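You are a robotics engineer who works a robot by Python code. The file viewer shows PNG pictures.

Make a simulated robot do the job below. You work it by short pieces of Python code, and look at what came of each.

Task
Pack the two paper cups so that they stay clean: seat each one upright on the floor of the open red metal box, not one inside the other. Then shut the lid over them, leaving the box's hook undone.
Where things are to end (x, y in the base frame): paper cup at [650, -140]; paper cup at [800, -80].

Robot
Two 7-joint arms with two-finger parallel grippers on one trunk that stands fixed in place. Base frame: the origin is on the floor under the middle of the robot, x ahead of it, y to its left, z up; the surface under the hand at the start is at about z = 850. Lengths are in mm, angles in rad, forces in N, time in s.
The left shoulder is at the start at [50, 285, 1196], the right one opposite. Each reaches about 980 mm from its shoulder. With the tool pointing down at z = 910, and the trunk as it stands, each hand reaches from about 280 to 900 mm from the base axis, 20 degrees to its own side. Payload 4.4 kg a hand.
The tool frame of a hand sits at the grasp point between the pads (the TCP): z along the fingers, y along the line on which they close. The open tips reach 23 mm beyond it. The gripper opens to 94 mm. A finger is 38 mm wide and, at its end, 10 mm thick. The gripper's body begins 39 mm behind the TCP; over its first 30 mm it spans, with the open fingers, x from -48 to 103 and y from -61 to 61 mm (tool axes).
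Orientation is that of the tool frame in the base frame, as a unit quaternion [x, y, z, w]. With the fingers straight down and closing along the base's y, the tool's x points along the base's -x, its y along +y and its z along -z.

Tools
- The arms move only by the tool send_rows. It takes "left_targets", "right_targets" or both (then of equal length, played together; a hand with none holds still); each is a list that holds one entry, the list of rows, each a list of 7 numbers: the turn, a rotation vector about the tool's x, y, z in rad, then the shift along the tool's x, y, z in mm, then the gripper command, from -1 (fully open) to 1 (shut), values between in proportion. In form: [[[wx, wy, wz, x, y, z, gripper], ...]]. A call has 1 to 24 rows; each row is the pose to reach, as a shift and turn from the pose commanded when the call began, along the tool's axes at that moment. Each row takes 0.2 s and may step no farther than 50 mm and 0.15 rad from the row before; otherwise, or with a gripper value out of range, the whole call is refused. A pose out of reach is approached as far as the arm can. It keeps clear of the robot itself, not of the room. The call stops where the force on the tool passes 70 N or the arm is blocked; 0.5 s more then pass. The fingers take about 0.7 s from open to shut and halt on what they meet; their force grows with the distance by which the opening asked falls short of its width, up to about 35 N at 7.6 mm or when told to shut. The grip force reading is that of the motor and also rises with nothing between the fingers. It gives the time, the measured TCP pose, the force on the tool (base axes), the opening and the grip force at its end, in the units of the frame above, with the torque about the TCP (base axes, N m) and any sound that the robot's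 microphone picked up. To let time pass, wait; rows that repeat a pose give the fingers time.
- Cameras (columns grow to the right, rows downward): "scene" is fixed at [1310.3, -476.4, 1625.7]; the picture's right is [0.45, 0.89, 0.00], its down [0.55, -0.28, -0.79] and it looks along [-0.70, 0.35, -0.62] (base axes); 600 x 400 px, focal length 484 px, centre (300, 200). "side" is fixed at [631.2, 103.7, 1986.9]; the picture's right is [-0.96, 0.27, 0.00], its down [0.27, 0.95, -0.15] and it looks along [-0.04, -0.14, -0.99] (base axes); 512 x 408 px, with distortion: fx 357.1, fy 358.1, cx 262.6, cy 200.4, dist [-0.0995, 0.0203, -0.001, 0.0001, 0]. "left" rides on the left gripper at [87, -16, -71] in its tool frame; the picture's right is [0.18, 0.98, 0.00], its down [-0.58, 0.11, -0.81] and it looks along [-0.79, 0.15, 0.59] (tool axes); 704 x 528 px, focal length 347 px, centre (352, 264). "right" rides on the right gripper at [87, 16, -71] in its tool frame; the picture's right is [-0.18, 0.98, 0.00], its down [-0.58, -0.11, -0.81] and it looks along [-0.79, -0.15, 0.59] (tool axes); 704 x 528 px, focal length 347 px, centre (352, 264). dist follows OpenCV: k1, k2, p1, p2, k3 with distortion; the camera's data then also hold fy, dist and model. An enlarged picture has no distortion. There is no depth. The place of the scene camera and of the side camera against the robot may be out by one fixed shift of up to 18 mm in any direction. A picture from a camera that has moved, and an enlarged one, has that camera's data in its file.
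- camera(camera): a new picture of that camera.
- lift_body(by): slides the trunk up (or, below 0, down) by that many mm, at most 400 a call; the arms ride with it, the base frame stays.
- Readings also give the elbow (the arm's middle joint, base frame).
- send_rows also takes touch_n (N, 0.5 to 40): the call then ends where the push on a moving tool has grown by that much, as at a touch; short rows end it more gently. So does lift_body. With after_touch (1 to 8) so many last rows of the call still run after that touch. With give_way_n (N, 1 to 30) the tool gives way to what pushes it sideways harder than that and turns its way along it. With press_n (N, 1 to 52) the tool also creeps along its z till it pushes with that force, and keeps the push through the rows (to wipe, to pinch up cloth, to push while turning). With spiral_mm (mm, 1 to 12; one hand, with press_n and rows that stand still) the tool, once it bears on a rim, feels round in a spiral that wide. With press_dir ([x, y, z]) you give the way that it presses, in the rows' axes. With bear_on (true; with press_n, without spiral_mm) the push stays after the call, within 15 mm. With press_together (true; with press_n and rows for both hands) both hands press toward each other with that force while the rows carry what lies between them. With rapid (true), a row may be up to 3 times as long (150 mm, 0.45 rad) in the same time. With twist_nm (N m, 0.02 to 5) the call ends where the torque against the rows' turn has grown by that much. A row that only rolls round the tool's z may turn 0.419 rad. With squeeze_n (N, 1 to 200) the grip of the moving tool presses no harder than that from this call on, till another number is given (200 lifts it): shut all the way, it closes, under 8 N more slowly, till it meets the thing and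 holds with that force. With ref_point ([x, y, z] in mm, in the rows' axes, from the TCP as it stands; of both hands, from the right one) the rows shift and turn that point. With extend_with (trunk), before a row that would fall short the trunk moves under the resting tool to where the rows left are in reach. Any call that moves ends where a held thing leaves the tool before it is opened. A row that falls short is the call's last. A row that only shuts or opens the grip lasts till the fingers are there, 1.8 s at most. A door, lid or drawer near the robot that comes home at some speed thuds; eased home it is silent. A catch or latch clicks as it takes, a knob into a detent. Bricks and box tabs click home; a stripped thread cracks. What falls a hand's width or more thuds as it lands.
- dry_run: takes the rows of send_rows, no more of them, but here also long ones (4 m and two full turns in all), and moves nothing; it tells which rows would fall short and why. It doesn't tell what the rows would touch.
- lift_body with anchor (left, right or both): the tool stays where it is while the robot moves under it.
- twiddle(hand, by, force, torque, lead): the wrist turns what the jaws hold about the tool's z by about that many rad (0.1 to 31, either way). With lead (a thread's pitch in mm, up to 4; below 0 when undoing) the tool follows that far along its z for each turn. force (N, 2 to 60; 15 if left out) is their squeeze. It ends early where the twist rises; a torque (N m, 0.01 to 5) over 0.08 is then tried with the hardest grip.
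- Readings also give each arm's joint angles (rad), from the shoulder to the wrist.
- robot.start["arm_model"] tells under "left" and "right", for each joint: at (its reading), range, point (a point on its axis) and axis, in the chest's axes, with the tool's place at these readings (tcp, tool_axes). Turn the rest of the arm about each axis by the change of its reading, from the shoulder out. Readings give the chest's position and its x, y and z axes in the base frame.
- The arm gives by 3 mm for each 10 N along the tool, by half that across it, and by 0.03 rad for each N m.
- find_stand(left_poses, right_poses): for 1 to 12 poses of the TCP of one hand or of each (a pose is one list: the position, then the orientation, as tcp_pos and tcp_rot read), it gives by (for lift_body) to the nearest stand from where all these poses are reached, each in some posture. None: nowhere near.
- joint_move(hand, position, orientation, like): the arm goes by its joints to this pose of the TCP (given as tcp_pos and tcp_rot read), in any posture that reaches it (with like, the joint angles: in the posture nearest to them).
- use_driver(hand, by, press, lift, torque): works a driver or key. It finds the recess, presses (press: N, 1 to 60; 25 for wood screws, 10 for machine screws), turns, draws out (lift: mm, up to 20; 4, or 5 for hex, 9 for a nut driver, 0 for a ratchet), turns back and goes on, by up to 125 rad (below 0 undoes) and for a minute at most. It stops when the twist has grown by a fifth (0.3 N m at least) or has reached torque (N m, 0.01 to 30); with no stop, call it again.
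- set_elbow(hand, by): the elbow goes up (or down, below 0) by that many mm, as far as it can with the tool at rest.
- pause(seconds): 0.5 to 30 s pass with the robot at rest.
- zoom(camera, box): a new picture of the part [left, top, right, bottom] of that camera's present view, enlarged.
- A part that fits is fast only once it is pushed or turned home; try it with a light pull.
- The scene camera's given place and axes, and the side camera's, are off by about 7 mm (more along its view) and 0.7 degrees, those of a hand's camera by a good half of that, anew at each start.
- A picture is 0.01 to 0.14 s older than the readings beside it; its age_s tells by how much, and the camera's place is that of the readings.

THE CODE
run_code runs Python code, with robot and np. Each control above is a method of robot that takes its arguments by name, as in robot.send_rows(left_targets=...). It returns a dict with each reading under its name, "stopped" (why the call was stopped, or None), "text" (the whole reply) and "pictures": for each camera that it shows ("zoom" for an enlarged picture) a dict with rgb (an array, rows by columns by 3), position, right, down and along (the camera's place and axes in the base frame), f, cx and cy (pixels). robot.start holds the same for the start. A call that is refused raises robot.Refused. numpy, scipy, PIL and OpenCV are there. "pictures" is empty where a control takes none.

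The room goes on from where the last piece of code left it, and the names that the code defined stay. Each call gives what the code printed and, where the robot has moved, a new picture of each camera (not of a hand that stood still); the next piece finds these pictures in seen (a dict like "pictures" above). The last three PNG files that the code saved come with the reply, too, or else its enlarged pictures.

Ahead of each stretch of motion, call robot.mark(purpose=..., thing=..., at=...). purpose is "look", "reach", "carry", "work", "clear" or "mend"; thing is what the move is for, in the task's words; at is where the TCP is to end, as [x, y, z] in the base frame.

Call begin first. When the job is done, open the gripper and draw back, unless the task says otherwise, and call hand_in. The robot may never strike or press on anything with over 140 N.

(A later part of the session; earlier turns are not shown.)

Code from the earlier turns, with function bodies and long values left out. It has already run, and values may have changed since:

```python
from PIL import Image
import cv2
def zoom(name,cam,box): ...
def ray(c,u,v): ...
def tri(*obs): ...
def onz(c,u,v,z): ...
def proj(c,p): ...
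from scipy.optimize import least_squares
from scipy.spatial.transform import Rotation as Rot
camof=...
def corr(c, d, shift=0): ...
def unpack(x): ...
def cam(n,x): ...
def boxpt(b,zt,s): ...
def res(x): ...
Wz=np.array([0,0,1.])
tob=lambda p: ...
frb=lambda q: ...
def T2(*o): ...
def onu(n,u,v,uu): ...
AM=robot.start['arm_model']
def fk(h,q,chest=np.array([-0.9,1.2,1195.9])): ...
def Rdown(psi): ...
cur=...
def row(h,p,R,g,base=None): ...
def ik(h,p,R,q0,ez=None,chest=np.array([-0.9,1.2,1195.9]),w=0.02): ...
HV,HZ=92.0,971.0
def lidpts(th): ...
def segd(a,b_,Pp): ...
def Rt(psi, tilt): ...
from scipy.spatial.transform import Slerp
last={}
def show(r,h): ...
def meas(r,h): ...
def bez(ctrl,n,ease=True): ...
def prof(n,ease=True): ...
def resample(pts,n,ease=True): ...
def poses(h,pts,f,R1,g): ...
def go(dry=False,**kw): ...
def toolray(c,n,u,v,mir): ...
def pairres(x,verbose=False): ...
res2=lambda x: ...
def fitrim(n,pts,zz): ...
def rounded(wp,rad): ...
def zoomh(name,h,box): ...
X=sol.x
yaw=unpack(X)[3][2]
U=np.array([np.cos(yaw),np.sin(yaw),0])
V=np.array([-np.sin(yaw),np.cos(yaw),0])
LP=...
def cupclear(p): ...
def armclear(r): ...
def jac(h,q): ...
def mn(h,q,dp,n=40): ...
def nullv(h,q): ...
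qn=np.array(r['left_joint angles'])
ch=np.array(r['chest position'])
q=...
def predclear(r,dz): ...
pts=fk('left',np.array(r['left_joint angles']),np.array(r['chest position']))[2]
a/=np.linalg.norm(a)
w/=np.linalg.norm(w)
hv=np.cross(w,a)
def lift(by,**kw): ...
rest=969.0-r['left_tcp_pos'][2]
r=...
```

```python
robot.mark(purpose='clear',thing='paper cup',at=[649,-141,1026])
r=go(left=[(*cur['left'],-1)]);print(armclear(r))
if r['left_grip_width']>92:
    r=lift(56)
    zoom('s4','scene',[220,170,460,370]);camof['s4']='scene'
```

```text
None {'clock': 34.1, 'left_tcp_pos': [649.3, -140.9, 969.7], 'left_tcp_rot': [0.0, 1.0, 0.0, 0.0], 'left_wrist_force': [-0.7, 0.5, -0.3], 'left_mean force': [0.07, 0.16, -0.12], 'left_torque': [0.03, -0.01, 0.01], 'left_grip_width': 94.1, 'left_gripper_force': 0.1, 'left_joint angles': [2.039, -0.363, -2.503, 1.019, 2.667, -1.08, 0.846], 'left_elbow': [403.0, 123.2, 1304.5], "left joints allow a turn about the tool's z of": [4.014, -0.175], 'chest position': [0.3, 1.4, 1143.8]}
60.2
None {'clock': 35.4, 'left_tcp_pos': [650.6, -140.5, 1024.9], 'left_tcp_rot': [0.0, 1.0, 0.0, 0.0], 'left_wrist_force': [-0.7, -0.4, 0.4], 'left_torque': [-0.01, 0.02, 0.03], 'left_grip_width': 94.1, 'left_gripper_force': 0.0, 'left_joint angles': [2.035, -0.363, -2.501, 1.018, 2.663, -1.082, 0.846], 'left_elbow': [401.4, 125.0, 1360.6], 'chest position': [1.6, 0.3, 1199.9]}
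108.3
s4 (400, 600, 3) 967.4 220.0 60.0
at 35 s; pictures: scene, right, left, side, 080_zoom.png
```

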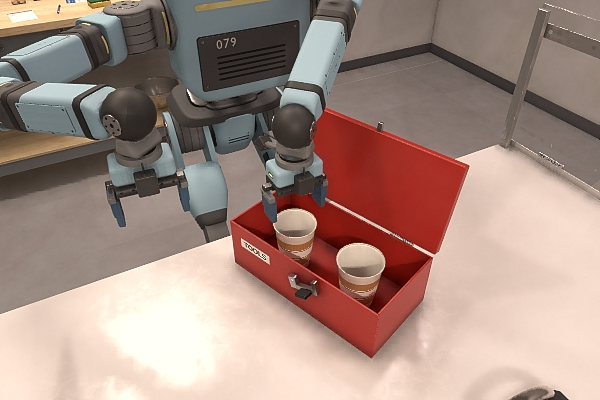

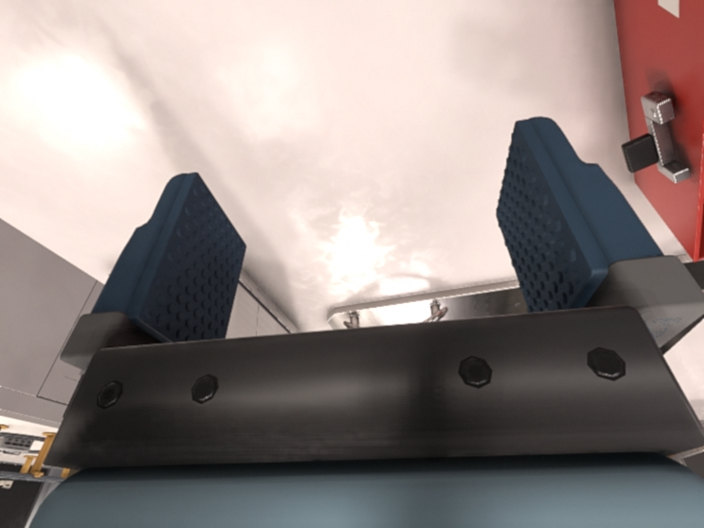

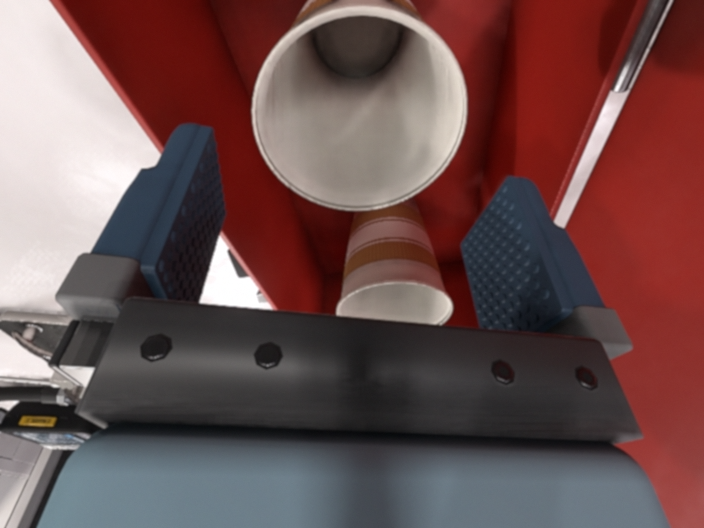

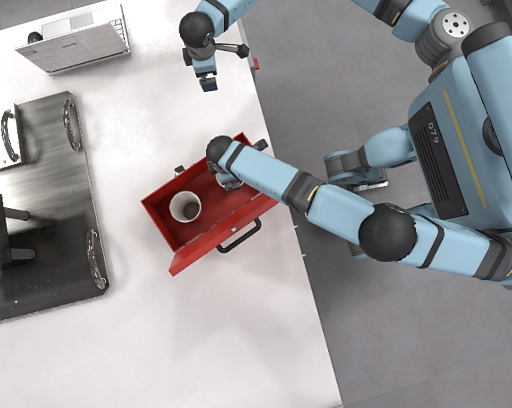

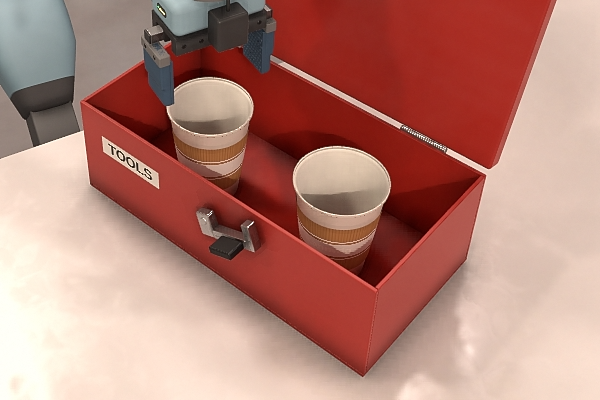

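```python
C={n:cam(n,X) for n in camof}
print('cup2',onz(C['s4'],210,106,964))
print('hingeF end',T2(('hingeF',287,201),('tbox2',175,302)),T2(('hingeN',324,252),('tbox2',338,190)))
print('handle far corner',T2(('handle',152,292),('lh',403,410)))
def Rphi(phi,beta=0): return Rot.from_rotvec(-U*phi).as_matrix()@Rt(yaw,beta)
print(Rphi(np.pi/2)[:,2],V)
def lidp(u,s,t,th):
    d=np.array([-np.cos(th),np.sin(th)]);n=np.array([np.sin(th),np.cos(th)]);return frb([u,*(np.array([HV,HZ])+s*d+t*n)])
# gripper outline points in the tool frame
def hand(op=94):
    o=[]
    for x in(-19,0,19):
        for s in(-1,1):
            for y,z_ in((op/2,23),(op/2+10,23),(op/2+14,0),(op/2+14,-39)):o.append([x,s*y,z_])
    for x in(-27,27):
        for y in(-52,0,52):o+=[[x,y,-39],[x,y,-100]]
    o+=[[-48,y,-48] for y in(-20,20)]
    o+=[[x,y,z_] for x in(75,110) for y in(-35,2) for z_ in(-55,-100)]
    o+=[[45*np.cos(a),45*np.sin(a),z_] for a in np.arange(8)*np.pi/4 for z_ in(-110,-162,-195)]
    return np.array(o,float)
from scipy.spatial import cKDTree
def lidfine(th):
    return np.array([lidp(u,s,t,th) for u in np.linspace(-179,179,73) for s in np.linspace(3,181,37) for t in(1,18)]+[lidp(u,s,t,th) for u in(-5,5) for s in(188,196) for t in(4,14)])
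TH0=np.radians(105.3);LT=cKDTree(lidfine(TH0))
def simpath(q,ps,ch,sub=4,verbose=True,p_prev=None):
    lo,hi=np.array(AM['left']['range']).T;out=[]
    for p,R,g in ps:
        q0=q.copy();pa,Ra,_=fk('left',q,ch);sl=Slerp([0,1],Rot.from_matrix([Ra,R]))
        for k in range(1,sub+3):
            t=min(1,k/sub);pp,RR,_=fk('left',q,ch)
            e=np.r_[(pa+(p-pa)*t-pp)/1000,Rot.from_matrix(sl(t).as_matrix()@RR.T).as_rotvec()]
            q=q+np.linalg.pinv(jac('left',q))@e
        pts=fk('left',q,ch)[2];op=47*(1-g)
        hc=LT.query(hand(op)@R.T+p)[0].min()
        if verbose:print(tob(p).round(),q.round(2),'step %.2f marg %.2f'%(abs(q-q0).max(),np.minimum(q-lo,hi-q).min()),pts[3].round(),'hand %.0f arm %.0f post %.0f'%(hc,segd(pts[4],pts[5],LP),segd(pts[3],pts[5],np.array([[523,610,z_] for z_ in range(900,1260,30)]))))
    return q
UH=-15;SH=95;THH=55
def plan(delta0,delta1,beta=0):
    Rg=Rphi(TH0-delta0,beta);pg=lidp(UH,SH,THH,TH0)-Rg[:,2]*6;pre=pg-Rg[:,2]*60
    p0=cur['left'][0]
    path=rounded([p0,[p0[0],p0[1],1215],frb([-30,270,1215]),pre],[(130,140),(130,110)])
    pts,f=resample(path,18)
    ps=poses('left',pts,np.clip((f-0.2)/0.8,0,1),Rg,np.interp(f,[0.3,0.8],[-1,0.1]))
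    ps2=[(pg-Rg[:,2]*d,Rg,0.1) for d in(30,0)]
    ps3=[]
    for t in np.linspace(0,1,15)[1:]:
        th=TH0*(1-t);R=Rphi(th-(delta0+(delta1-delta0)*t),beta);ps3.append((lidp(UH,SH,THH,th)-R[:,2]*6,R,1))
    return ps,ps2,ps3
ch=np.array(r['chest position']);qn=np.array(r['left_joint angles'])
ps,ps2,ps3=plan(np.radians(10),np.radians(10))
def start_q(j3):
    def f(q):
        pp,RR,pts=fk('left',q,ch);return np.r_[pp-cur['left'][0],300*Rot.from_matrix(RR.T@Rdown(0)).as_rotvec(),100*(q[2]-j3)]
    return least_squares(f,qn).x
q=simpath(start_q(-2.1),ps+ps2+ps3,ch)
```

```text
cup2 [ 648.349 -139.336  964.   ]
hingeF end (array([134.9,  90. , 972.1]), [0.8, 0.8]) (array([-85. ,  91.5, 970.9]), [0.4, 0.4])
handle far corner (array([  55.8,  170.5, 1050.9]), [0.3, 0.3])
[ 0.351 -0.936 -0.   ] [-0.351  0.936  0.   ]
[ -79.   -5. 1039.] [ 1.87 -0.2  -2.09  1.02  2.14 -1.27  1.05] step 0.02 marg 0.20 [ 445.  186. 1309.] hand 49 arm 97 post 439
[ -79.   -5. 1064.] [ 1.9  -0.19 -2.07  1.02  2.16 -1.3   1.05] step 0.03 marg 0.21 [ 442.  188. 1322.] hand 56 arm 117 post 440
[ -79.   -5. 1099.] [ 1.94 -0.19 -2.05  1.01  2.18 -1.35  1.04] step 0.05 marg 0.21 [ 437.  189. 1339.] hand 64 arm 145 post 443
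[ -78.    0. 1132.] [ 1.98 -0.17 -2.02  1.01  2.2  -1.39  1.03] step 0.04 marg 0.23 [ 432.  196. 1356.] hand 68 arm 173 post 443
[ -76.   14. 1164.] [ 2.02 -0.08 -1.97  1.11  2.21 -1.29  1.06] step 0.10 marg 0.33 [ 431.  235. 1374.] hand 64 arm 193 post 412
[ -72.   37. 1189.] [ 2.05  0.04 -1.93  1.24  2.22 -1.19  1.09] step 0.12 marg 0.44 [ 428.  283. 1387.] hand 52 arm 204 post 375
[ -67.   66. 1205.] [ 2.06  0.17 -1.91  1.36  2.22 -1.08  1.11] step 0.13 marg 0.57 [ 423.  336. 1391.] hand 36 arm 202 post 333
[ -61.   99. 1213.] [ 2.06  0.29 -1.88  1.49  2.21 -0.96  1.12] step 0.13 marg 0.66 [ 414.  389. 1386.] hand 23 arm 200 post 291
[ -55.  133. 1215.] [ 2.04  0.42 -1.87  1.6   2.19 -0.84  1.12] step 0.13 marg 0.67 [ 403.  440. 1372.] hand 26 arm 204 post 252
[ -48.  166. 1214.] [ 2.01  0.55 -1.84  1.7   2.19 -0.73  1.1 ] step 0.12 marg 0.67 [ 388.  487. 1351.] hand 29 arm 214 post 219
[ -42.  199. 1208.] [ 1.95  0.67 -1.81  1.78  2.19 -0.63  1.05] step 0.12 marg 0.67 [ 371.  530. 1323.] hand 44 arm 228 post 195
[ -35.  229. 1192.] [ 1.86  0.77 -1.77  1.84  2.22 -0.53  0.97] step 0.11 marg 0.64 [ 353.  565. 1286.] hand 62 arm 243 post 175
[ -28.  247. 1164.] [ 1.71  0.85 -1.69  1.88  2.27 -0.43  0.83] step 0.15 marg 0.59 [ 341.  588. 1239.] hand 63 arm 252 post 163
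[ -23.  252. 1131.] [ 1.51  0.88 -1.56  1.88  2.35 -0.35  0.65] step 0.21 marg 0.52 [ 334.  596. 1182.] hand 63 arm 253 post 162
[ -20.  247. 1097.] [ 1.25  0.86 -1.37  1.86  2.43 -0.3   0.45] step 0.25 marg 0.43 [ 328.  590. 1113.] hand 64 arm 241 post 169
[ -17.  241. 1069.] [ 1.02  0.8  -1.17  1.83  2.5  -0.31  0.27] step 0.23 marg 0.37 [ 316.  575. 1048.] hand 69 arm 228 post 183
[ -16.  237. 1050.] [ 0.88  0.75 -1.05  1.8   2.53 -0.33  0.16] step 0.14 marg 0.33 [ 304.  559. 1005.] hand 72 arm 223 post 197
[ -15.  236. 1042.] [ 0.83  0.72 -1.    1.78  2.55 -0.35  0.11] step 0.06 marg 0.32 [298. 551. 987.] hand 74 arm 222 post 205
[ -15.  206. 1045.] [ 0.87  0.67 -1.04  1.75  2.53 -0.31  0.13] step 0.06 marg 0.33 [319. 532. 988.] hand 44 arm 192 post 206
[ -15.  176. 1048.] [ 0.91  0.61 -1.08  1.7   2.51 -0.28  0.15] step 0.06 marg 0.35 [338. 511. 991.] hand 15 arm 162 post 206
[ -15.  165. 1058.] [ 1.14  0.65 -1.33  1.72  2.48 -0.2   0.32] step 0.24 marg 0.38 [ 368.  524. 1061.] hand 5 arm 152 post 176
[ -15.  153. 1067.] [ 1.39  0.64 -1.58  1.71  2.48 -0.15  0.48] step 0.26 marg 0.38 [ 394.  521. 1137.] hand 2 arm 144 post 157
[ -15.  140. 1074.] [ 1.61  0.59 -1.82  1.7   2.5  -0.13  0.62] step 0.23 marg 0.36 [ 412.  502. 1211.] hand 2 arm 139 post 155
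[ -15.  126. 1079.] [ 1.79  0.5  -2.    1.67  2.53 -0.15  0.73] step 0.18 marg 0.33 [ 421.  471. 1274.] hand 3 arm 117 post 177
[ -15.  112. 1083.] [ 1.92  0.4  -2.12  1.62  2.57 -0.2   0.83] step 0.13 marg 0.30 [ 425.  434. 1323.] hand 2 arm 96 post 222
[ -15.   97. 1085.] [ 2.    0.3  -2.21  1.56  2.59 -0.28  0.91] step 0.10 marg 0.27 [ 426.  394. 1358.] hand 3 arm 75 post 270
[ -15.   82. 1084.] [ 2.05  0.2  -2.28  1.49  2.61 -0.39  0.98] step 0.10 marg 0.26 [ 425.  353. 1381.] hand 2 arm 61 post 314
[ -15.   67. 1082.] [ 2.08  0.1  -2.32  1.41  2.62 -0.51  1.03] step 0.12 marg 0.24 [ 424.  314. 1393.] hand 9 arm 56 post 352
[ -15.   53. 1078.] [ 2.09  0.01 -2.36  1.32  2.62 -0.64  1.07] step 0.13 marg 0.21 [ 424.  276. 1396.] hand 6 arm 66 post 386
[ -15.   39. 1072.] [ 2.08 -0.08 -2.39  1.21  2.63 -0.78  1.09] step 0.14 marg 0.18 [ 423.  239. 1391.] hand 18 arm 83 post 416
[ -15.   27. 1064.] [ 2.05 -0.17 -2.42  1.09  2.63 -0.93  1.11] step 0.15 marg 0.14 [ 424.  203. 1378.] hand 39 arm 99 post 444
[ -15.   15. 1055.] [ 2.01 -0.25 -2.46  0.96  2.62 -1.09  1.12] step 0.16 marg 0.11 [ 424.  169. 1358.] hand 53 arm 110 post 470
[ -15.    5. 1044.] [ 1.95 -0.34 -2.5   0.8   2.61 -1.25  1.11] step 0.17 marg 0.06 [ 423.  136. 1329.] hand 67 arm 111 post 495
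[ -15.   -4. 1032.] [ 1.85 -0.42 -2.56  0.61  2.59 -1.43  1.09] step 0.19 marg -0.02 [ 420.  103. 1289.] hand 79 arm 100 post 521
at 35 s; pictures: none, as the robot has not moved
```

```python
HV,HZ=92.3,970.3
rel=np.array([170.5-HV,1050.9-HZ]);print(rel@[-np.cos(TH0),np.sin(TH0)],rel@[np.sin(TH0),np.cos(TH0)])
UH=-20;SH=96;THH=54.5
for d0,d1,be in((35,0,0),(28,0,0),(35,-5,0)):
    print(d0,d1,be)
    ps,ps2,ps3=plan(np.radians(d0),np.radians(d1),be)
    q=simpath(start_q(-2.1),ps[:10],ch,verbose=False)
    q=simpath(q,ps[10::2]+ps2+ps3[1::2],ch)
    go(dry=True,left=ps[1::2]+ps2+ps3[1::2])
```

```text
98.37820043499082 54.16022229619072
35 0 0
[ -46.  180. 1212.] [ 2.06  0.54 -1.89  1.69  2.18 -0.81  1.16] step 0.11 marg 0.67 [ 381.  484. 1369.] hand 39 arm 223 post 236
[ -33.  235. 1184.] [ 1.98  0.73 -1.88  1.83  2.17 -0.63  1.1 ] step 0.20 marg 0.69 [ 353.  552. 1322.] hand 55 arm 243 post 195
[ -24.  245. 1122.] [ 1.79  0.81 -1.84  1.87  2.16 -0.4   0.99] step 0.23 marg 0.64 [ 348.  577. 1259.] hand 52 arm 237 post 164
[ -21.  234. 1079.] [ 1.59  0.82 -1.75  1.86  2.2  -0.26  0.86] step 0.19 marg 0.65 [ 354.  578. 1203.] hand 54 arm 227 post 160
[ -20.  204. 1061.] [ 1.55  0.74 -1.75  1.81  2.19 -0.21  0.85] step 0.07 marg 0.67 [ 374.  555. 1190.] hand 30 arm 192 post 156
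[ -20.  176. 1051.] [ 1.55  0.67 -1.77  1.76  2.18 -0.18  0.87] step 0.07 marg 0.68 [ 392.  532. 1189.] hand 5 arm 162 post 153
[ -20.  152. 1069.] [ 1.8   0.55 -2.    1.72  2.19 -0.22  1.06] step 0.25 marg 0.57 [ 411.  490. 1274.] hand 3 arm 136 post 170
[ -20.  125. 1081.] [ 1.92  0.42 -2.09  1.64  2.21 -0.34  1.18] step 0.13 marg 0.47 [ 422.  439. 1326.] hand 4 arm 101 post 220
[ -20.   96. 1085.] [ 1.98  0.28 -2.13  1.53  2.24 -0.5   1.24] step 0.16 marg 0.44 [ 430.  387. 1351.] hand 2 arm 72 post 270
[ -20.   66. 1082.] [ 1.99  0.15 -2.15  1.39  2.27 -0.68  1.27] step 0.18 marg 0.42 [ 438.  332. 1360.] hand 5 arm 64 post 318
[ -20.   39. 1071.] [ 1.97  0.02 -2.17  1.23  2.3  -0.87  1.27] step 0.19 marg 0.39 [ 443.  276. 1354.] hand 19 arm 82 post 365
[ -20.   15. 1054.] [ 1.93 -0.12 -2.21  1.04  2.32 -1.07  1.25] step 0.19 marg 0.28 [ 445.  219. 1334.] hand 49 arm 94 post 412
[ -20.   -4. 1031.] [ 1.85 -0.26 -2.26  0.82  2.32 -1.27  1.21] step 0.22 marg 0.14 [ 441.  163. 1300.] hand 69 arm 91 post 459
every row is in reach
28 0 0
[ -45.  185. 1211.] [ 2.04  0.57 -1.87  1.72  2.18 -0.76  1.14] step 0.11 marg 0.68 [ 378.  497. 1358.] hand 40 arm 224 post 224
[ -32.  239. 1179.] [ 1.92  0.77 -1.84  1.85  2.18 -0.57  1.04] step 0.20 marg 0.67 [ 349.  564. 1302.] hand 57 arm 246 post 183
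[ -23.  247. 1116.] [ 1.67  0.85 -1.75  1.88  2.22 -0.34  0.87] step 0.25 marg 0.63 [ 344.  586. 1226.] hand 56 arm 242 post 162
[ -21.  236. 1071.] [ 1.4   0.84 -1.58  1.86  2.29 -0.24  0.67] step 0.27 marg 0.57 [ 343.  584. 1151.] hand 59 arm 226 post 163
[ -20.  205. 1056.] [ 1.36  0.76 -1.56  1.81  2.29 -0.2   0.65] step 0.08 marg 0.58 [ 362.  561. 1135.] hand 34 arm 192 post 162
[ -20.  176. 1050.] [ 1.38  0.69 -1.59  1.76  2.28 -0.17  0.67] step 0.07 marg 0.58 [ 381.  538. 1134.] hand 8 arm 162 post 159
[ -20.  153. 1068.] [ 1.71  0.59 -1.92  1.73  2.28 -0.16  0.9 ] step 0.34 marg 0.58 [ 409.  502. 1245.] hand 3 arm 144 post 158
[ -20.  125. 1080.] [ 1.91  0.44 -2.1   1.66  2.31 -0.25  1.06] step 0.19 marg 0.47 [ 421.  447. 1318.] hand 2 arm 106 post 211
[ -20.   96. 1085.] [ 1.99  0.29 -2.17  1.55  2.34 -0.4   1.15] step 0.15 marg 0.40 [ 428.  389. 1357.] hand 2 arm 73 post 272
[ -20.   66. 1082.] [ 2.02  0.15 -2.21  1.41  2.37 -0.59  1.2 ] step 0.19 marg 0.36 [ 433.  330. 1371.] hand 7 arm 59 post 326
[ -20.   39. 1071.] [ 2.01  0.   -2.24  1.24  2.4  -0.8   1.22] step 0.21 marg 0.33 [ 437.  271. 1367.] hand 15 arm 78 post 375
[ -20.   15. 1054.] [ 1.96 -0.14 -2.28  1.05  2.41 -1.01  1.22] step 0.22 marg 0.26 [ 439.  212. 1346.] hand 48 arm 95 post 423
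[ -20.   -4. 1031.] [ 1.88 -0.28 -2.33  0.82  2.41 -1.24  1.19] step 0.23 marg 0.12 [ 436.  155. 1308.] hand 69 arm 95 post 470
every row is in reach
35 -5 0
[ -46.  180. 1212.] [ 2.06  0.54 -1.89  1.69  2.18 -0.81  1.16] step 0.11 marg 0.67 [ 381.  484. 1369.] hand 39 arm 223 post 236
[ -33.  235. 1184.] [ 1.98  0.73 -1.88  1.83  2.17 -0.63  1.1 ] step 0.20 marg 0.69 [ 353.  552. 1322.] hand 55 arm 243 post 195
[ -24.  245. 1122.] [ 1.79  0.81 -1.84  1.87  2.16 -0.4   0.99] step 0.23 marg 0.64 [ 348.  577. 1259.] hand 52 arm 237 post 164
[ -21.  234. 1079.] [ 1.59  0.82 -1.75  1.86  2.2  -0.26  0.86] step 0.19 marg 0.65 [ 354.  578. 1203.] hand 54 arm 227 post 160
[ -20.  204. 1061.] [ 1.55  0.74 -1.75  1.81  2.19 -0.21  0.85] step 0.07 marg 0.67 [ 374.  555. 1190.] hand 30 arm 192 post 156
[ -20.  176. 1051.] [ 1.55  0.67 -1.77  1.76  2.18 -0.18  0.87] step 0.07 marg 0.68 [ 392.  532. 1189.] hand 5 arm 162 post 153
[ -20.  152. 1069.] [ 1.79  0.56 -1.99  1.72  2.19 -0.21  1.06] step 0.24 marg 0.58 [ 411.  491. 1270.] hand 3 arm 137 post 168
[ -20.  125. 1081.] [ 1.91  0.43 -2.08  1.64  2.21 -0.32  1.17] step 0.13 marg 0.48 [ 422.  443. 1321.] hand 3 arm 103 post 215
[ -20.   96. 1085.] [ 1.97  0.3  -2.12  1.54  2.23 -0.47  1.24] step 0.15 marg 0.45 [ 431.  393. 1347.] hand 2 arm 72 post 263
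[ -20.   66. 1082.] [ 1.98  0.17 -2.14  1.41  2.26 -0.63  1.26] step 0.17 marg 0.42 [ 438.  341. 1356.] hand 7 arm 60 post 309
[ -20.   39. 1071.] [ 1.97  0.04 -2.16  1.26  2.29 -0.81  1.27] step 0.17 marg 0.40 [ 444.  287. 1352.] hand 13 arm 74 post 354
[ -20.   15. 1054.] [ 1.93 -0.08 -2.19  1.09  2.31 -0.98  1.26] step 0.18 marg 0.32 [ 446.  234. 1335.] hand 46 arm 86 post 398
[ -20.   -3. 1031.] [ 1.87 -0.21 -2.24  0.89  2.32 -1.16  1.23] step 0.19 marg 0.19 [ 445.  182. 1307.] hand 64 arm 88 post 442
every row is in reach
at 35 s; pictures: scene, side
```

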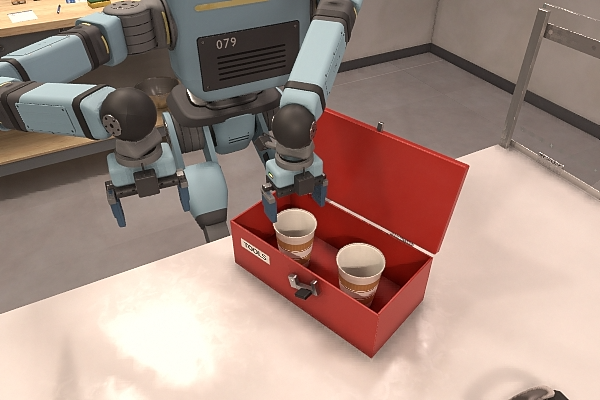

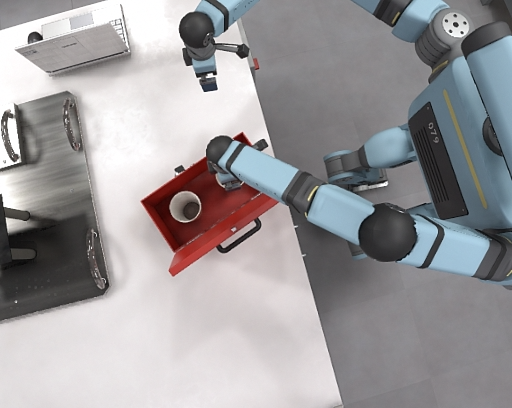

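```python
D0=np.radians(30)
Rg=Rphi(TH0-D0);pg=lidp(UH,SH,THH,TH0)-Rg[:,2]*6;pre=pg-Rg[:,2]*50
p0=cur['left'][0]
path=rounded([p0,[p0[0],p0[1],1224],frb([-30,275,1224]),pre],[(130,135),(135,110)])
pts,f=resample(path,18)
ps=poses('left',pts,np.clip((f-0.2)/0.8,0,1),Rg,np.interp(f,[0.3,0.8],[-1,0.28]))
q=simpath(start_q(-2.1),ps,ch)
robot.mark(purpose='reach',thing="lid of the red metal box (its handle)",at=pg.round().tolist())
r=go(left=ps)
zoom('t5','side',[170,180,300,284]);camof['t5']='side'
```

```text
[ -79.   -5. 1039.] [ 1.87 -0.2  -2.09  1.02  2.14 -1.27  1.05] step 0.02 marg 0.20 [ 445.  186. 1309.] hand 49 arm 97 post 439
[ -79.   -5. 1064.] [ 1.9  -0.19 -2.07  1.02  2.16 -1.3   1.05] step 0.03 marg 0.21 [ 442.  188. 1322.] hand 56 arm 117 post 440
[ -79.   -5. 1099.] [ 1.94 -0.19 -2.05  1.01  2.18 -1.35  1.04] step 0.05 marg 0.21 [ 437.  189. 1339.] hand 65 arm 145 post 443
[ -79.   -2. 1133.] [ 1.98 -0.18 -2.02  1.    2.2  -1.39  1.03] step 0.04 marg 0.22 [ 431.  193. 1355.] hand 70 arm 173 post 445
[ -77.    9. 1165.] [ 2.02 -0.1  -1.98  1.08  2.22 -1.33  1.06] step 0.08 marg 0.30 [ 430.  225. 1373.] hand 69 arm 196 post 422
[ -73.   29. 1192.] [ 2.05 -0.   -1.94  1.18  2.23 -1.25  1.09] step 0.10 marg 0.40 [ 427.  265. 1389.] hand 60 arm 213 post 392
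[ -68.   57. 1211.] [ 2.08  0.11 -1.92  1.3   2.23 -1.16  1.12] step 0.12 marg 0.51 [ 422.  312. 1398.] hand 47 arm 217 post 357
[ -63.   89. 1221.] [ 2.09  0.23 -1.9   1.42  2.22 -1.07  1.14] step 0.12 marg 0.63 [ 414.  361. 1399.] hand 37 arm 214 post 320
[ -57.  123. 1224.] [ 2.09  0.34 -1.89  1.53  2.21 -0.97  1.15] step 0.12 marg 0.65 [ 404.  409. 1393.] hand 35 arm 215 post 285
[ -51.  157. 1224.] [ 2.08  0.46 -1.88  1.63  2.2  -0.88  1.15] step 0.12 marg 0.66 [ 391.  455. 1381.] hand 37 arm 222 post 253
[ -44.  190. 1220.] [ 2.06  0.58 -1.87  1.72  2.19 -0.79  1.14] step 0.11 marg 0.67 [ 375.  498. 1363.] hand 48 arm 233 post 228
[ -38.  221. 1208.] [ 2.01  0.69 -1.86  1.79  2.19 -0.7   1.11] step 0.11 marg 0.68 [ 359.  537. 1339.] hand 64 arm 245 post 208
[ -31.  243. 1183.] [ 1.94  0.77 -1.85  1.84  2.18 -0.6   1.05] step 0.11 marg 0.67 [ 346.  565. 1308.] hand 62 arm 251 post 187
[ -26.  248. 1150.] [ 1.84  0.82 -1.83  1.87  2.19 -0.47  0.99] step 0.12 marg 0.64 [ 344.  578. 1274.] hand 57 arm 245 post 170
[ -23.  241. 1117.] [ 1.71  0.82 -1.79  1.87  2.2  -0.35  0.91] step 0.13 marg 0.64 [ 349.  580. 1237.] hand 52 arm 235 post 161
[ -22.  233. 1089.] [ 1.57  0.82 -1.71  1.86  2.23 -0.27  0.81] step 0.14 marg 0.63 [ 353.  579. 1197.] hand 52 arm 228 post 160
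[ -21.  227. 1071.] [ 1.46  0.81 -1.64  1.85  2.25 -0.23  0.74] step 0.11 marg 0.61 [ 353.  576. 1166.] hand 52 arm 217 post 161
[ -20.  224. 1063.] [ 1.41  0.81 -1.6   1.84  2.26 -0.22  0.7 ] step 0.05 marg 0.60 [ 352.  575. 1150.] hand 52 arm 212 post 162
None {'clock': 39.4, 'left_tcp_pos': [623.8, 96.1, 1064.0], 'left_tcp_rot': [-0.141, 0.78, -0.599, 0.113], 'left_wrist_force': [-0.6, -0.1, 0.7], 'left_torque': [-0.04, 0.03, 0.01], 'left_grip_width': 48.8, 'left_gripper_force': 0.1, 'left_joint angles': [1.449, 0.81, -1.646, 1.841, 2.34, -0.202, 0.639], 'left_elbow': [352.2, 575.8, 1160.6], "left joints allow a turn about the tool's z of": [4.014, -2.793], 'chest position': [0.2, -1.6, 1201.1]}
t5 (410, 512, 3) 1390.6 365.3 80.1
at 40 s; pictures: scene, left, side, 087_zoom.png
```

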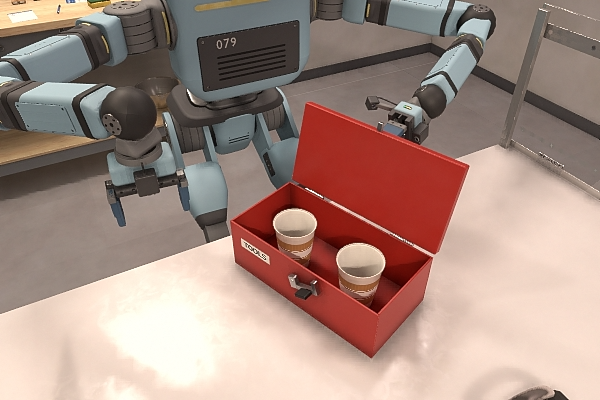

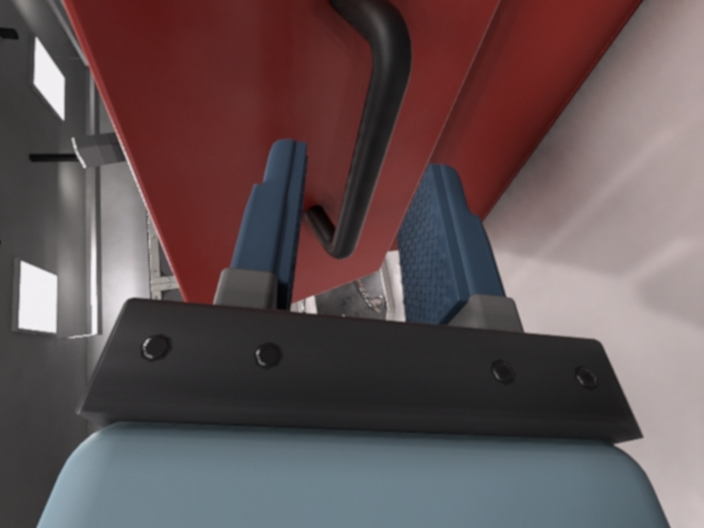

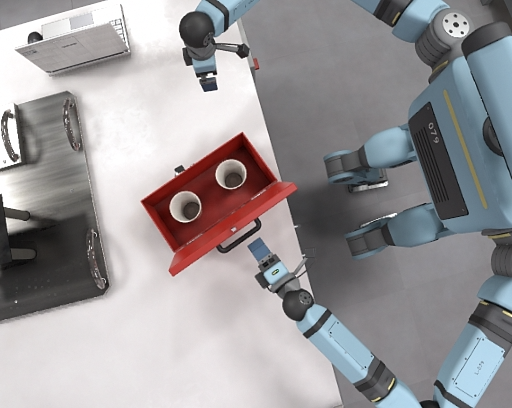

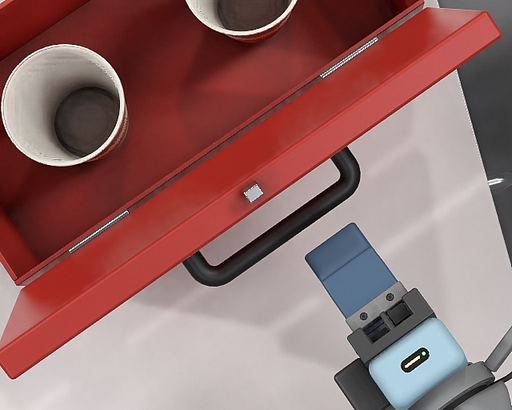

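```python
zoomh('l5','left',[200,0,560,270])
C={n:cam(n,X) for n in camof}
im=C['l5']['rgb'].copy();im2=C['t5']['rgb'].copy()
for I,n in((im,'l5'),(im2,'t5')):
    for s_,col in((92.3,(0,255,0)),(98.4,(255,255,0))):
        for u_ in range(-55,56,11):
            cv2.circle(I,tuple(proj(C[n],lidp(u_,s_,54.3,TH0)).round().astype(int).tolist()),1,col,-1)
        for u_ in(-58,58):
            for t_ in(18,30,42):cv2.circle(I,tuple(proj(C[n],lidp(u_,s_,t_,TH0)).round().astype(int).tolist()),1,col,-1)
    for s_ in(3.4,181.2):
        for u_ in range(-170,180,17):cv2.circle(I,tuple(proj(C[n],lidp(u_,s_,18,TH0)).round().astype(int).tolist()),1,(0,255,255),-1)
    Image.fromarray(I).save(n+'_ov.png')
```

```text
l5 (528, 704, 3) 679.4 297.2 516.3
at 40 s; pictures: l5_ov.png, t5_ov.png
```

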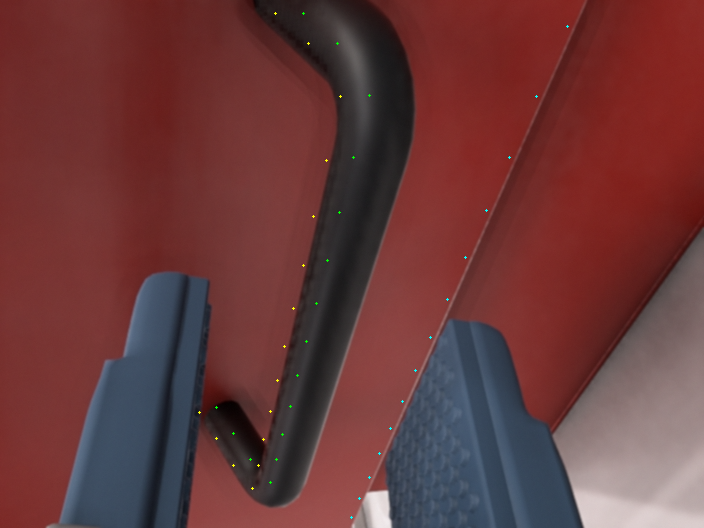

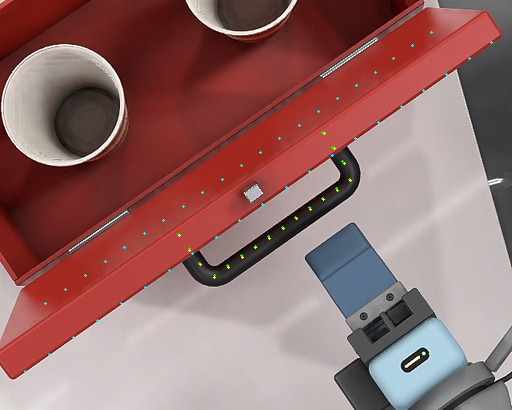

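```python
bar=lidp(UH,90.6,54.3,TH0)
pg=bar-Rg[:,2]*6
print(tob(bar),meas(r,'left')[0]-cur['left'][0])
ps=[(pg-Rg[:,2]*d,Rg,0.28) for d in(36,18,6,0)]
robot.mark(purpose='reach',thing="lid of the red metal box (its handle)",at=pg.round().tolist())
r=go(left=ps,squeeze_n=15)
if r['stopped'] is None and np.linalg.norm(r['left_wrist_force'])<3:
    r=go(left=[(pg,Rg,1)],squeeze_n=15)
```

```text
[ -20.     168.582 1043.361] [-1.686  0.684  1.273]
None {'clock': 41.4, 'left_tcp_pos': [641.3, 49.1, 1046.4], 'left_tcp_rot': [-0.141, 0.78, -0.599, 0.113], 'left_wrist_force': [-0.3, -0.1, -0.8], 'left_torque': [-0.02, -0.04, -0.02], 'left_grip_width': 33.9, 'left_gripper_force': 0.0, 'left_joint angles': [1.433, 0.682, -1.672, 1.752, 2.316, -0.15, 0.656], 'left_elbow': [387.4, 535.7, 1157.0], "left joints allow a turn about the tool's z of": [4.014, -2.793], 'chest position': [-0.6, -0.3, 1204.4]}
None {'clock': 43.0, 'left_tcp_pos': [641.6, 47.8, 1045.2], 'left_tcp_rot': [-0.141, 0.779, -0.6, 0.112], 'left_wrist_force': [-1.0, -0.2, -0.8], 'left_mean force': [-0.32, -0.04, -0.3], 'left_torque': [0.14, -0.19, 0.08], 'left_grip_width': 13.8, 'left_gripper_force': 15.2, 'left_joint angles': [1.426, 0.682, -1.665, 1.752, 2.314, -0.154, 0.653], 'left_elbow': [383.4, 536.2, 1150.9], "left joints allow a turn about the tool's z of": [4.014, -2.793], 'chest position': [-0.2, -0.5, 1203.9]}
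at 43 s; pictures: scene, left, side
```

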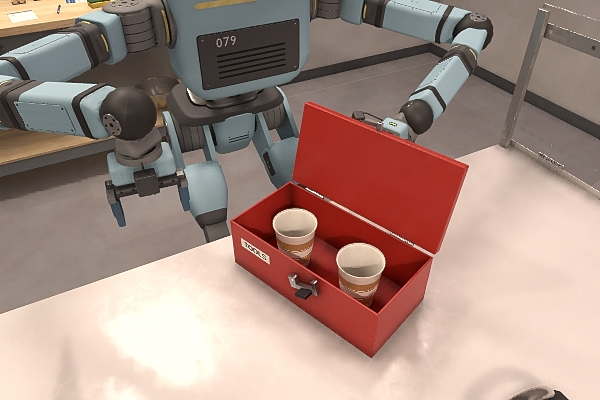

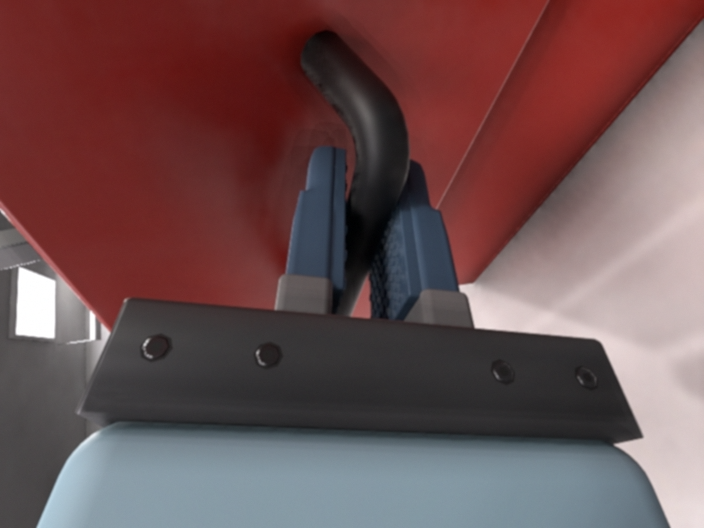

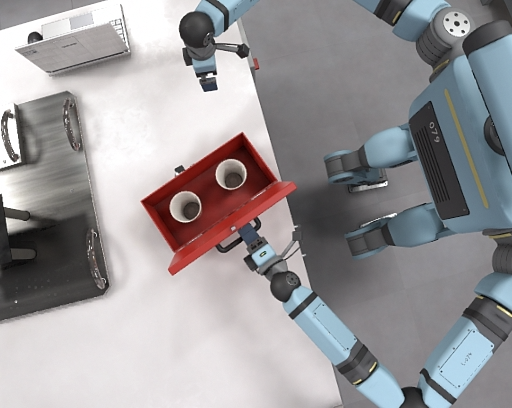

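```python
def arc(th):
    t=1-th/TH0;tt=np.clip(t,0,1)
    R=Rphi(max(th,0)-D0*(1-tt))
    return (lidp(UH,90.6+1.0*tt,54.3,th)-R[:,2]*6,R,1)
TH1=np.radians(9)
f=prof(17);ps=[arc(TH0+(TH1-TH0)*t) for t in f]
q=simpath(np.array(r['left_joint angles']),ps,np.array(r['chest position']))
rr_=go(dry=True,left=ps+[arc(0)])
if 'every row' in rr_['text']:
    robot.mark(purpose='work',thing='lid of the red metal box',at=arc(0)[0].round().tolist())
    r=go(left=ps)
    zoom('s6','scene',[220,140,490,370]);camof['s6']='scene'
```

```text
[ -20.  171. 1048.] [ 1.48  0.67 -1.72  1.74  2.32 -0.16  0.69] step 0.06 marg 0.55 [ 390.  529. 1171.] hand 13 arm 157 post 156
[ -20.  164. 1055.] [ 1.59  0.64 -1.83  1.74  2.32 -0.15  0.77] step 0.11 marg 0.54 [ 399.  518. 1207.] hand 5 arm 153 post 154
[ -20.  154. 1062.] [ 1.72  0.58 -1.95  1.72  2.33 -0.16  0.85] step 0.13 marg 0.53 [ 409.  499. 1250.] hand 2 arm 145 post 161
[ -20.  143. 1069.] [ 1.82  0.52 -2.04  1.7   2.35 -0.18  0.93] step 0.10 marg 0.52 [ 415.  476. 1287.] hand 2 arm 128 post 181
[ -20.  132. 1074.] [ 1.89  0.45 -2.11  1.66  2.36 -0.22  0.99] step 0.07 marg 0.46 [ 419.  452. 1316.] hand 2 arm 112 post 208
[ -20.  120. 1077.] [ 1.95  0.39 -2.15  1.63  2.37 -0.28  1.04] step 0.07 marg 0.41 [ 422.  427. 1339.] hand 2 arm 97 post 236
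[ -20.  108. 1080.] [ 1.98  0.32 -2.19  1.58  2.39 -0.34  1.09] step 0.06 marg 0.38 [ 424.  402. 1356.] hand 2 arm 82 post 263
[ -20.   96. 1081.] [ 2.01  0.26 -2.21  1.53  2.4  -0.41  1.12] step 0.07 marg 0.35 [ 426.  376. 1368.] hand 1 arm 69 post 288
[ -20.   83. 1080.] [ 2.03  0.2  -2.23  1.48  2.41 -0.49  1.15] step 0.08 marg 0.33 [ 428.  351. 1375.] hand 3 arm 60 post 312
[ -20.   71. 1079.] [ 2.03  0.14 -2.25  1.41  2.42 -0.57  1.17] step 0.08 marg 0.32 [ 430.  326. 1379.] hand 6 arm 57 post 334
[ -20.   59. 1075.] [ 2.03  0.08 -2.26  1.35  2.43 -0.66  1.18] step 0.09 marg 0.31 [ 431.  301. 1380.] hand 3 arm 62 post 356
[ -20.   47. 1071.] [ 2.03  0.02 -2.27  1.28  2.44 -0.75  1.19] step 0.09 marg 0.29 [ 433.  276. 1377.] hand 5 arm 72 post 376
[ -20.   36. 1065.] [ 2.01 -0.04 -2.29  1.2   2.45 -0.84  1.2 ] step 0.09 marg 0.28 [ 434.  251. 1371.] hand 22 arm 82 post 396
[ -20.   26. 1058.] [ 1.99 -0.1  -2.3   1.12  2.45 -0.93  1.2 ] step 0.09 marg 0.26 [ 435.  226. 1362.] hand 36 arm 90 post 415
[ -20.   18. 1051.] [ 1.97 -0.15 -2.32  1.05  2.45 -1.01  1.19] step 0.08 marg 0.25 [ 435.  206. 1352.] hand 45 arm 95 post 432
[ -20.   13. 1046.] [ 1.95 -0.19 -2.33  1.    2.46 -1.06  1.19] step 0.05 marg 0.21 [ 435.  192. 1345.] hand 51 arm 98 post 442
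[ -20.   11. 1044.] [ 1.95 -0.2  -2.34  0.97  2.46 -1.08  1.19] step 0.02 marg 0.20 [ 435.  186. 1341.] hand 53 arm 99 post 447
every row is in reach
None {'clock': 46.8, 'left_tcp_pos': [700.9, -105.8, 1046.5], 'left_tcp_rot': [-0.177, 0.983, -0.054, 0.009], 'left_wrist_force': [2.3, -2.1, -1.7], 'left_torque': [0.1, 0.11, -0.24], 'left_grip_width': 13.9, 'left_gripper_force': 14.8, 'left_joint angles': [1.862, -0.133, -2.129, 0.972, 2.203, -1.178, 1.276], 'left_elbow': [449.4, 211.5, 1309.2], "left joints allow a turn about the tool's z of": [4.363, -1.92], 'chest position': [0.7, -0.1, 1201.6]}
s6 (400, 600, 3) 841.2 204.3 104.3
at 47 s; pictures: scene, left, side, 095_zoom.png
```

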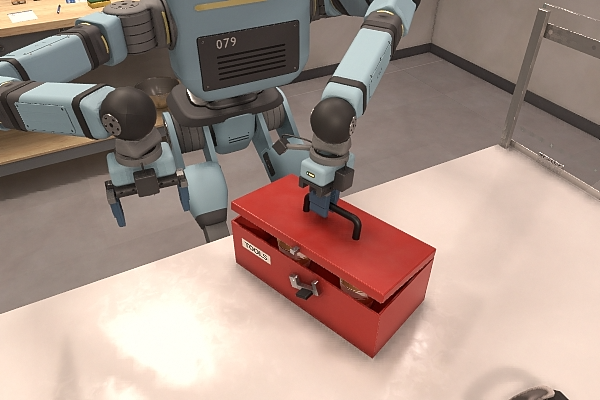

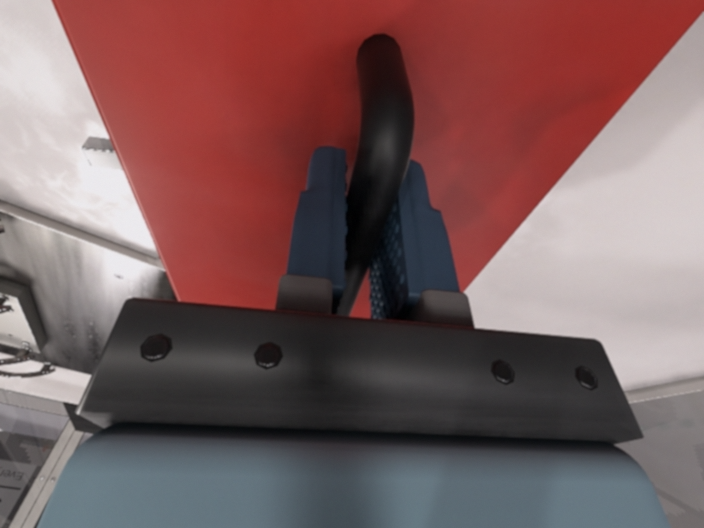

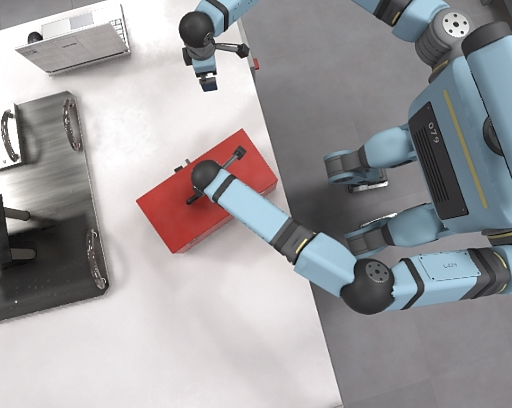

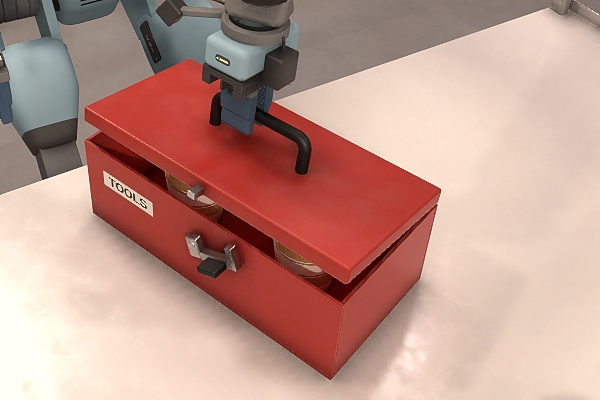

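```python
ps=[arc(np.radians(a)) for a in(6.8,4.7,3,1.8,0.8,0,-0.8,-1.6,-2.4)]
r=go(left=ps,touch_n=6)
print(r['text'][-400:]);print(arc(0)[0])
zoom('s7','scene',[220,140,490,370]);camof['s7']='scene'
```

```text
stopped in row 9 (left hand): the force on the tool changed by as much as was asked; the commanded pose now lies on the row's line, as far along as the tool got {'clock': 49.1, 'left_tcp_pos': [703.3, -114.3, 1033.3], 'left_tcp_rot': [-0.177, 0.984, -0.001, 0.001], 'left_wrist_force': [-2.2, 1.3, 2.1], 'left_torque': [0.02, 0.02, -0.05], 'left_grip_width': 13.8, 'left_gripper_force': 15.1, 'left_joint angles': [1.785, -0.201, -2.086, 0.836, 2.117, -1.321, 1.265], 'left_elbow': [451.0, 185.9, 1284.7], "left joints allow a turn about the tool's z of": [4.189, -1.92], 'chest position': [-1.6, 0.3, 1205.0]}
9.7]
left joints allow a turn about the tool's z of: [4.189, -1.92]
trunk travel left (down, up): [-284.0, 279.0]
chest position: [-1.6, 0.3, 1205.0]
chest axes: [[1.0, 0.0, 0.0007], [0.0, 1.0, -0.0002], [-0.0007, 0.0002, 1.0]]
heard: thud
stopped in row 9 (left hand): the force on the tool changed by as much as was asked; the commanded pose now lies on the row's line, as far along as the tool got
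[ 704.094 -113.983 1030.6  ]
s7 (400, 600, 3) 841.2 204.3 104.3
at 49 s; pictures: scene, left, side, 098_zoom.png
```

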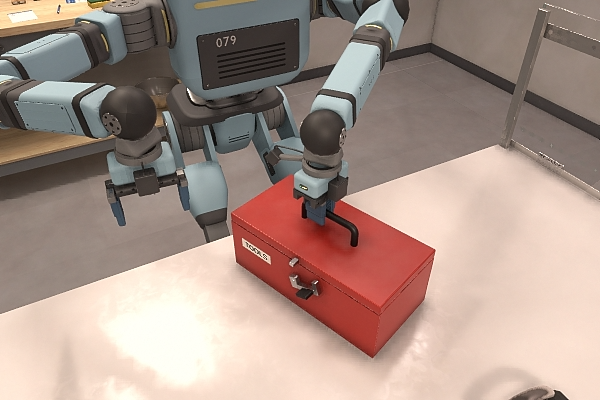

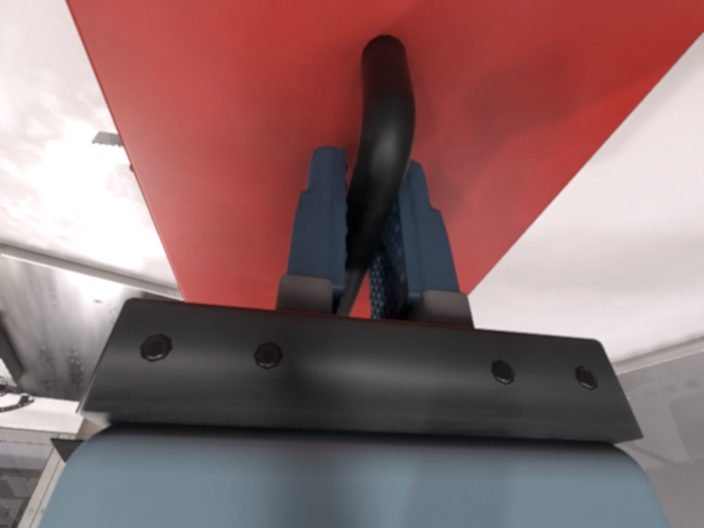

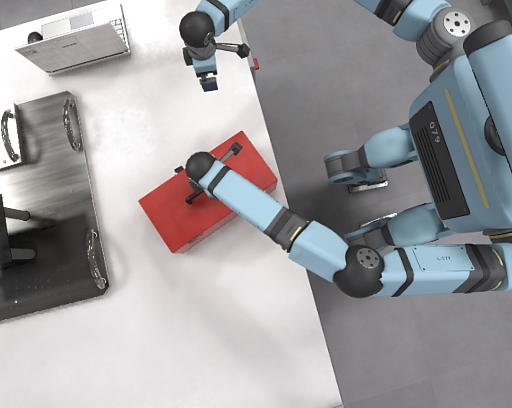

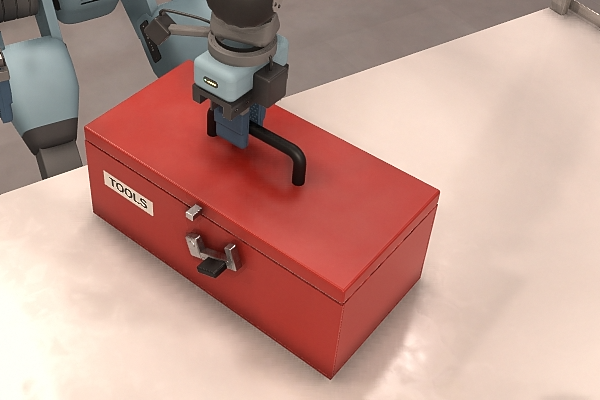

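```python
p0,R0=cur['left'];p1=np.array([620,110,1170.])
robot.mark(purpose='clear',thing='lid of the red metal box',at=p1.tolist())
r=go(left=[(p0,R0,-0.2)])
if r['left_grip_width']>40:
    path=rounded([p0,p0+[0,0,110],p1],[(70,110)])
    pts,f=resample(path,10)
    r=go(left=poses('left',pts,f,R0,np.interp(f,[0,0.4],[-0.3,-1])))
    print([l for l in r['text'].split('\n') if 'heard' in l])
    zoom('s8','scene',[220,170,460,370]);camof['s8']='scene'
    zoom('t8','side',[130,125,310,285]);camof['t8']='side'
    zoom('h8','scene',[255,240,345,310])
```

```text
None {'clock': 49.8, 'left_tcp_pos': [705.1, -115.2, 1032.3], 'left_tcp_rot': [-0.177, 0.984, -0.002, 0.0], 'left_wrist_force': [-0.5, 0.5, -0.1], 'left_mean force': [-0.85, 0.28, 0.84], 'left_torque': [-0.02, 0.02, -0.02], 'left_grip_width': 56.5, 'left_gripper_force': 0.1, 'left_joint angles': [1.784, -0.201, -2.086, 0.833, 2.115, -1.321, 1.265], 'left_elbow': [452.5, 186.1, 1281.3], "left joints allow a turn about the tool's z of": [4.189, -1.92], 'chest position': [-1.1, 0.1, 1205.0]}
None {'clock': 52.3, 'left_tcp_pos': [620.8, 110.3, 1169.1], 'left_tcp_rot': [-0.177, 0.984, 0.0, -0.002], 'left_wrist_force': [-0.1, 0.7, 0.7], 'left_torque': [-0.02, 0.0, 0.02], 'left_grip_width': 94.0, 'left_gripper_force': 0.0, 'left_joint angles': [2.142, 0.384, -2.077, 1.564, 2.117, -1.344, 1.335], 'left_elbow': [389.1, 426.1, 1413.8], "left joints allow a turn about the tool's z of": [4.363, -1.92], 'chest position': [0.1, -0.1, 1205.3]}
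[]
s8 (400, 600, 3) 967.4 220.0 60.0
t8 (410, 512, 3) 899.4 366.1 192.5
h8 (400, 600, 3) 2763.9 300.0 -228.6
at 52 s; pictures: scene, left, side, 102_zoom.png, 103_zoom.png, 104_zoom.png
```

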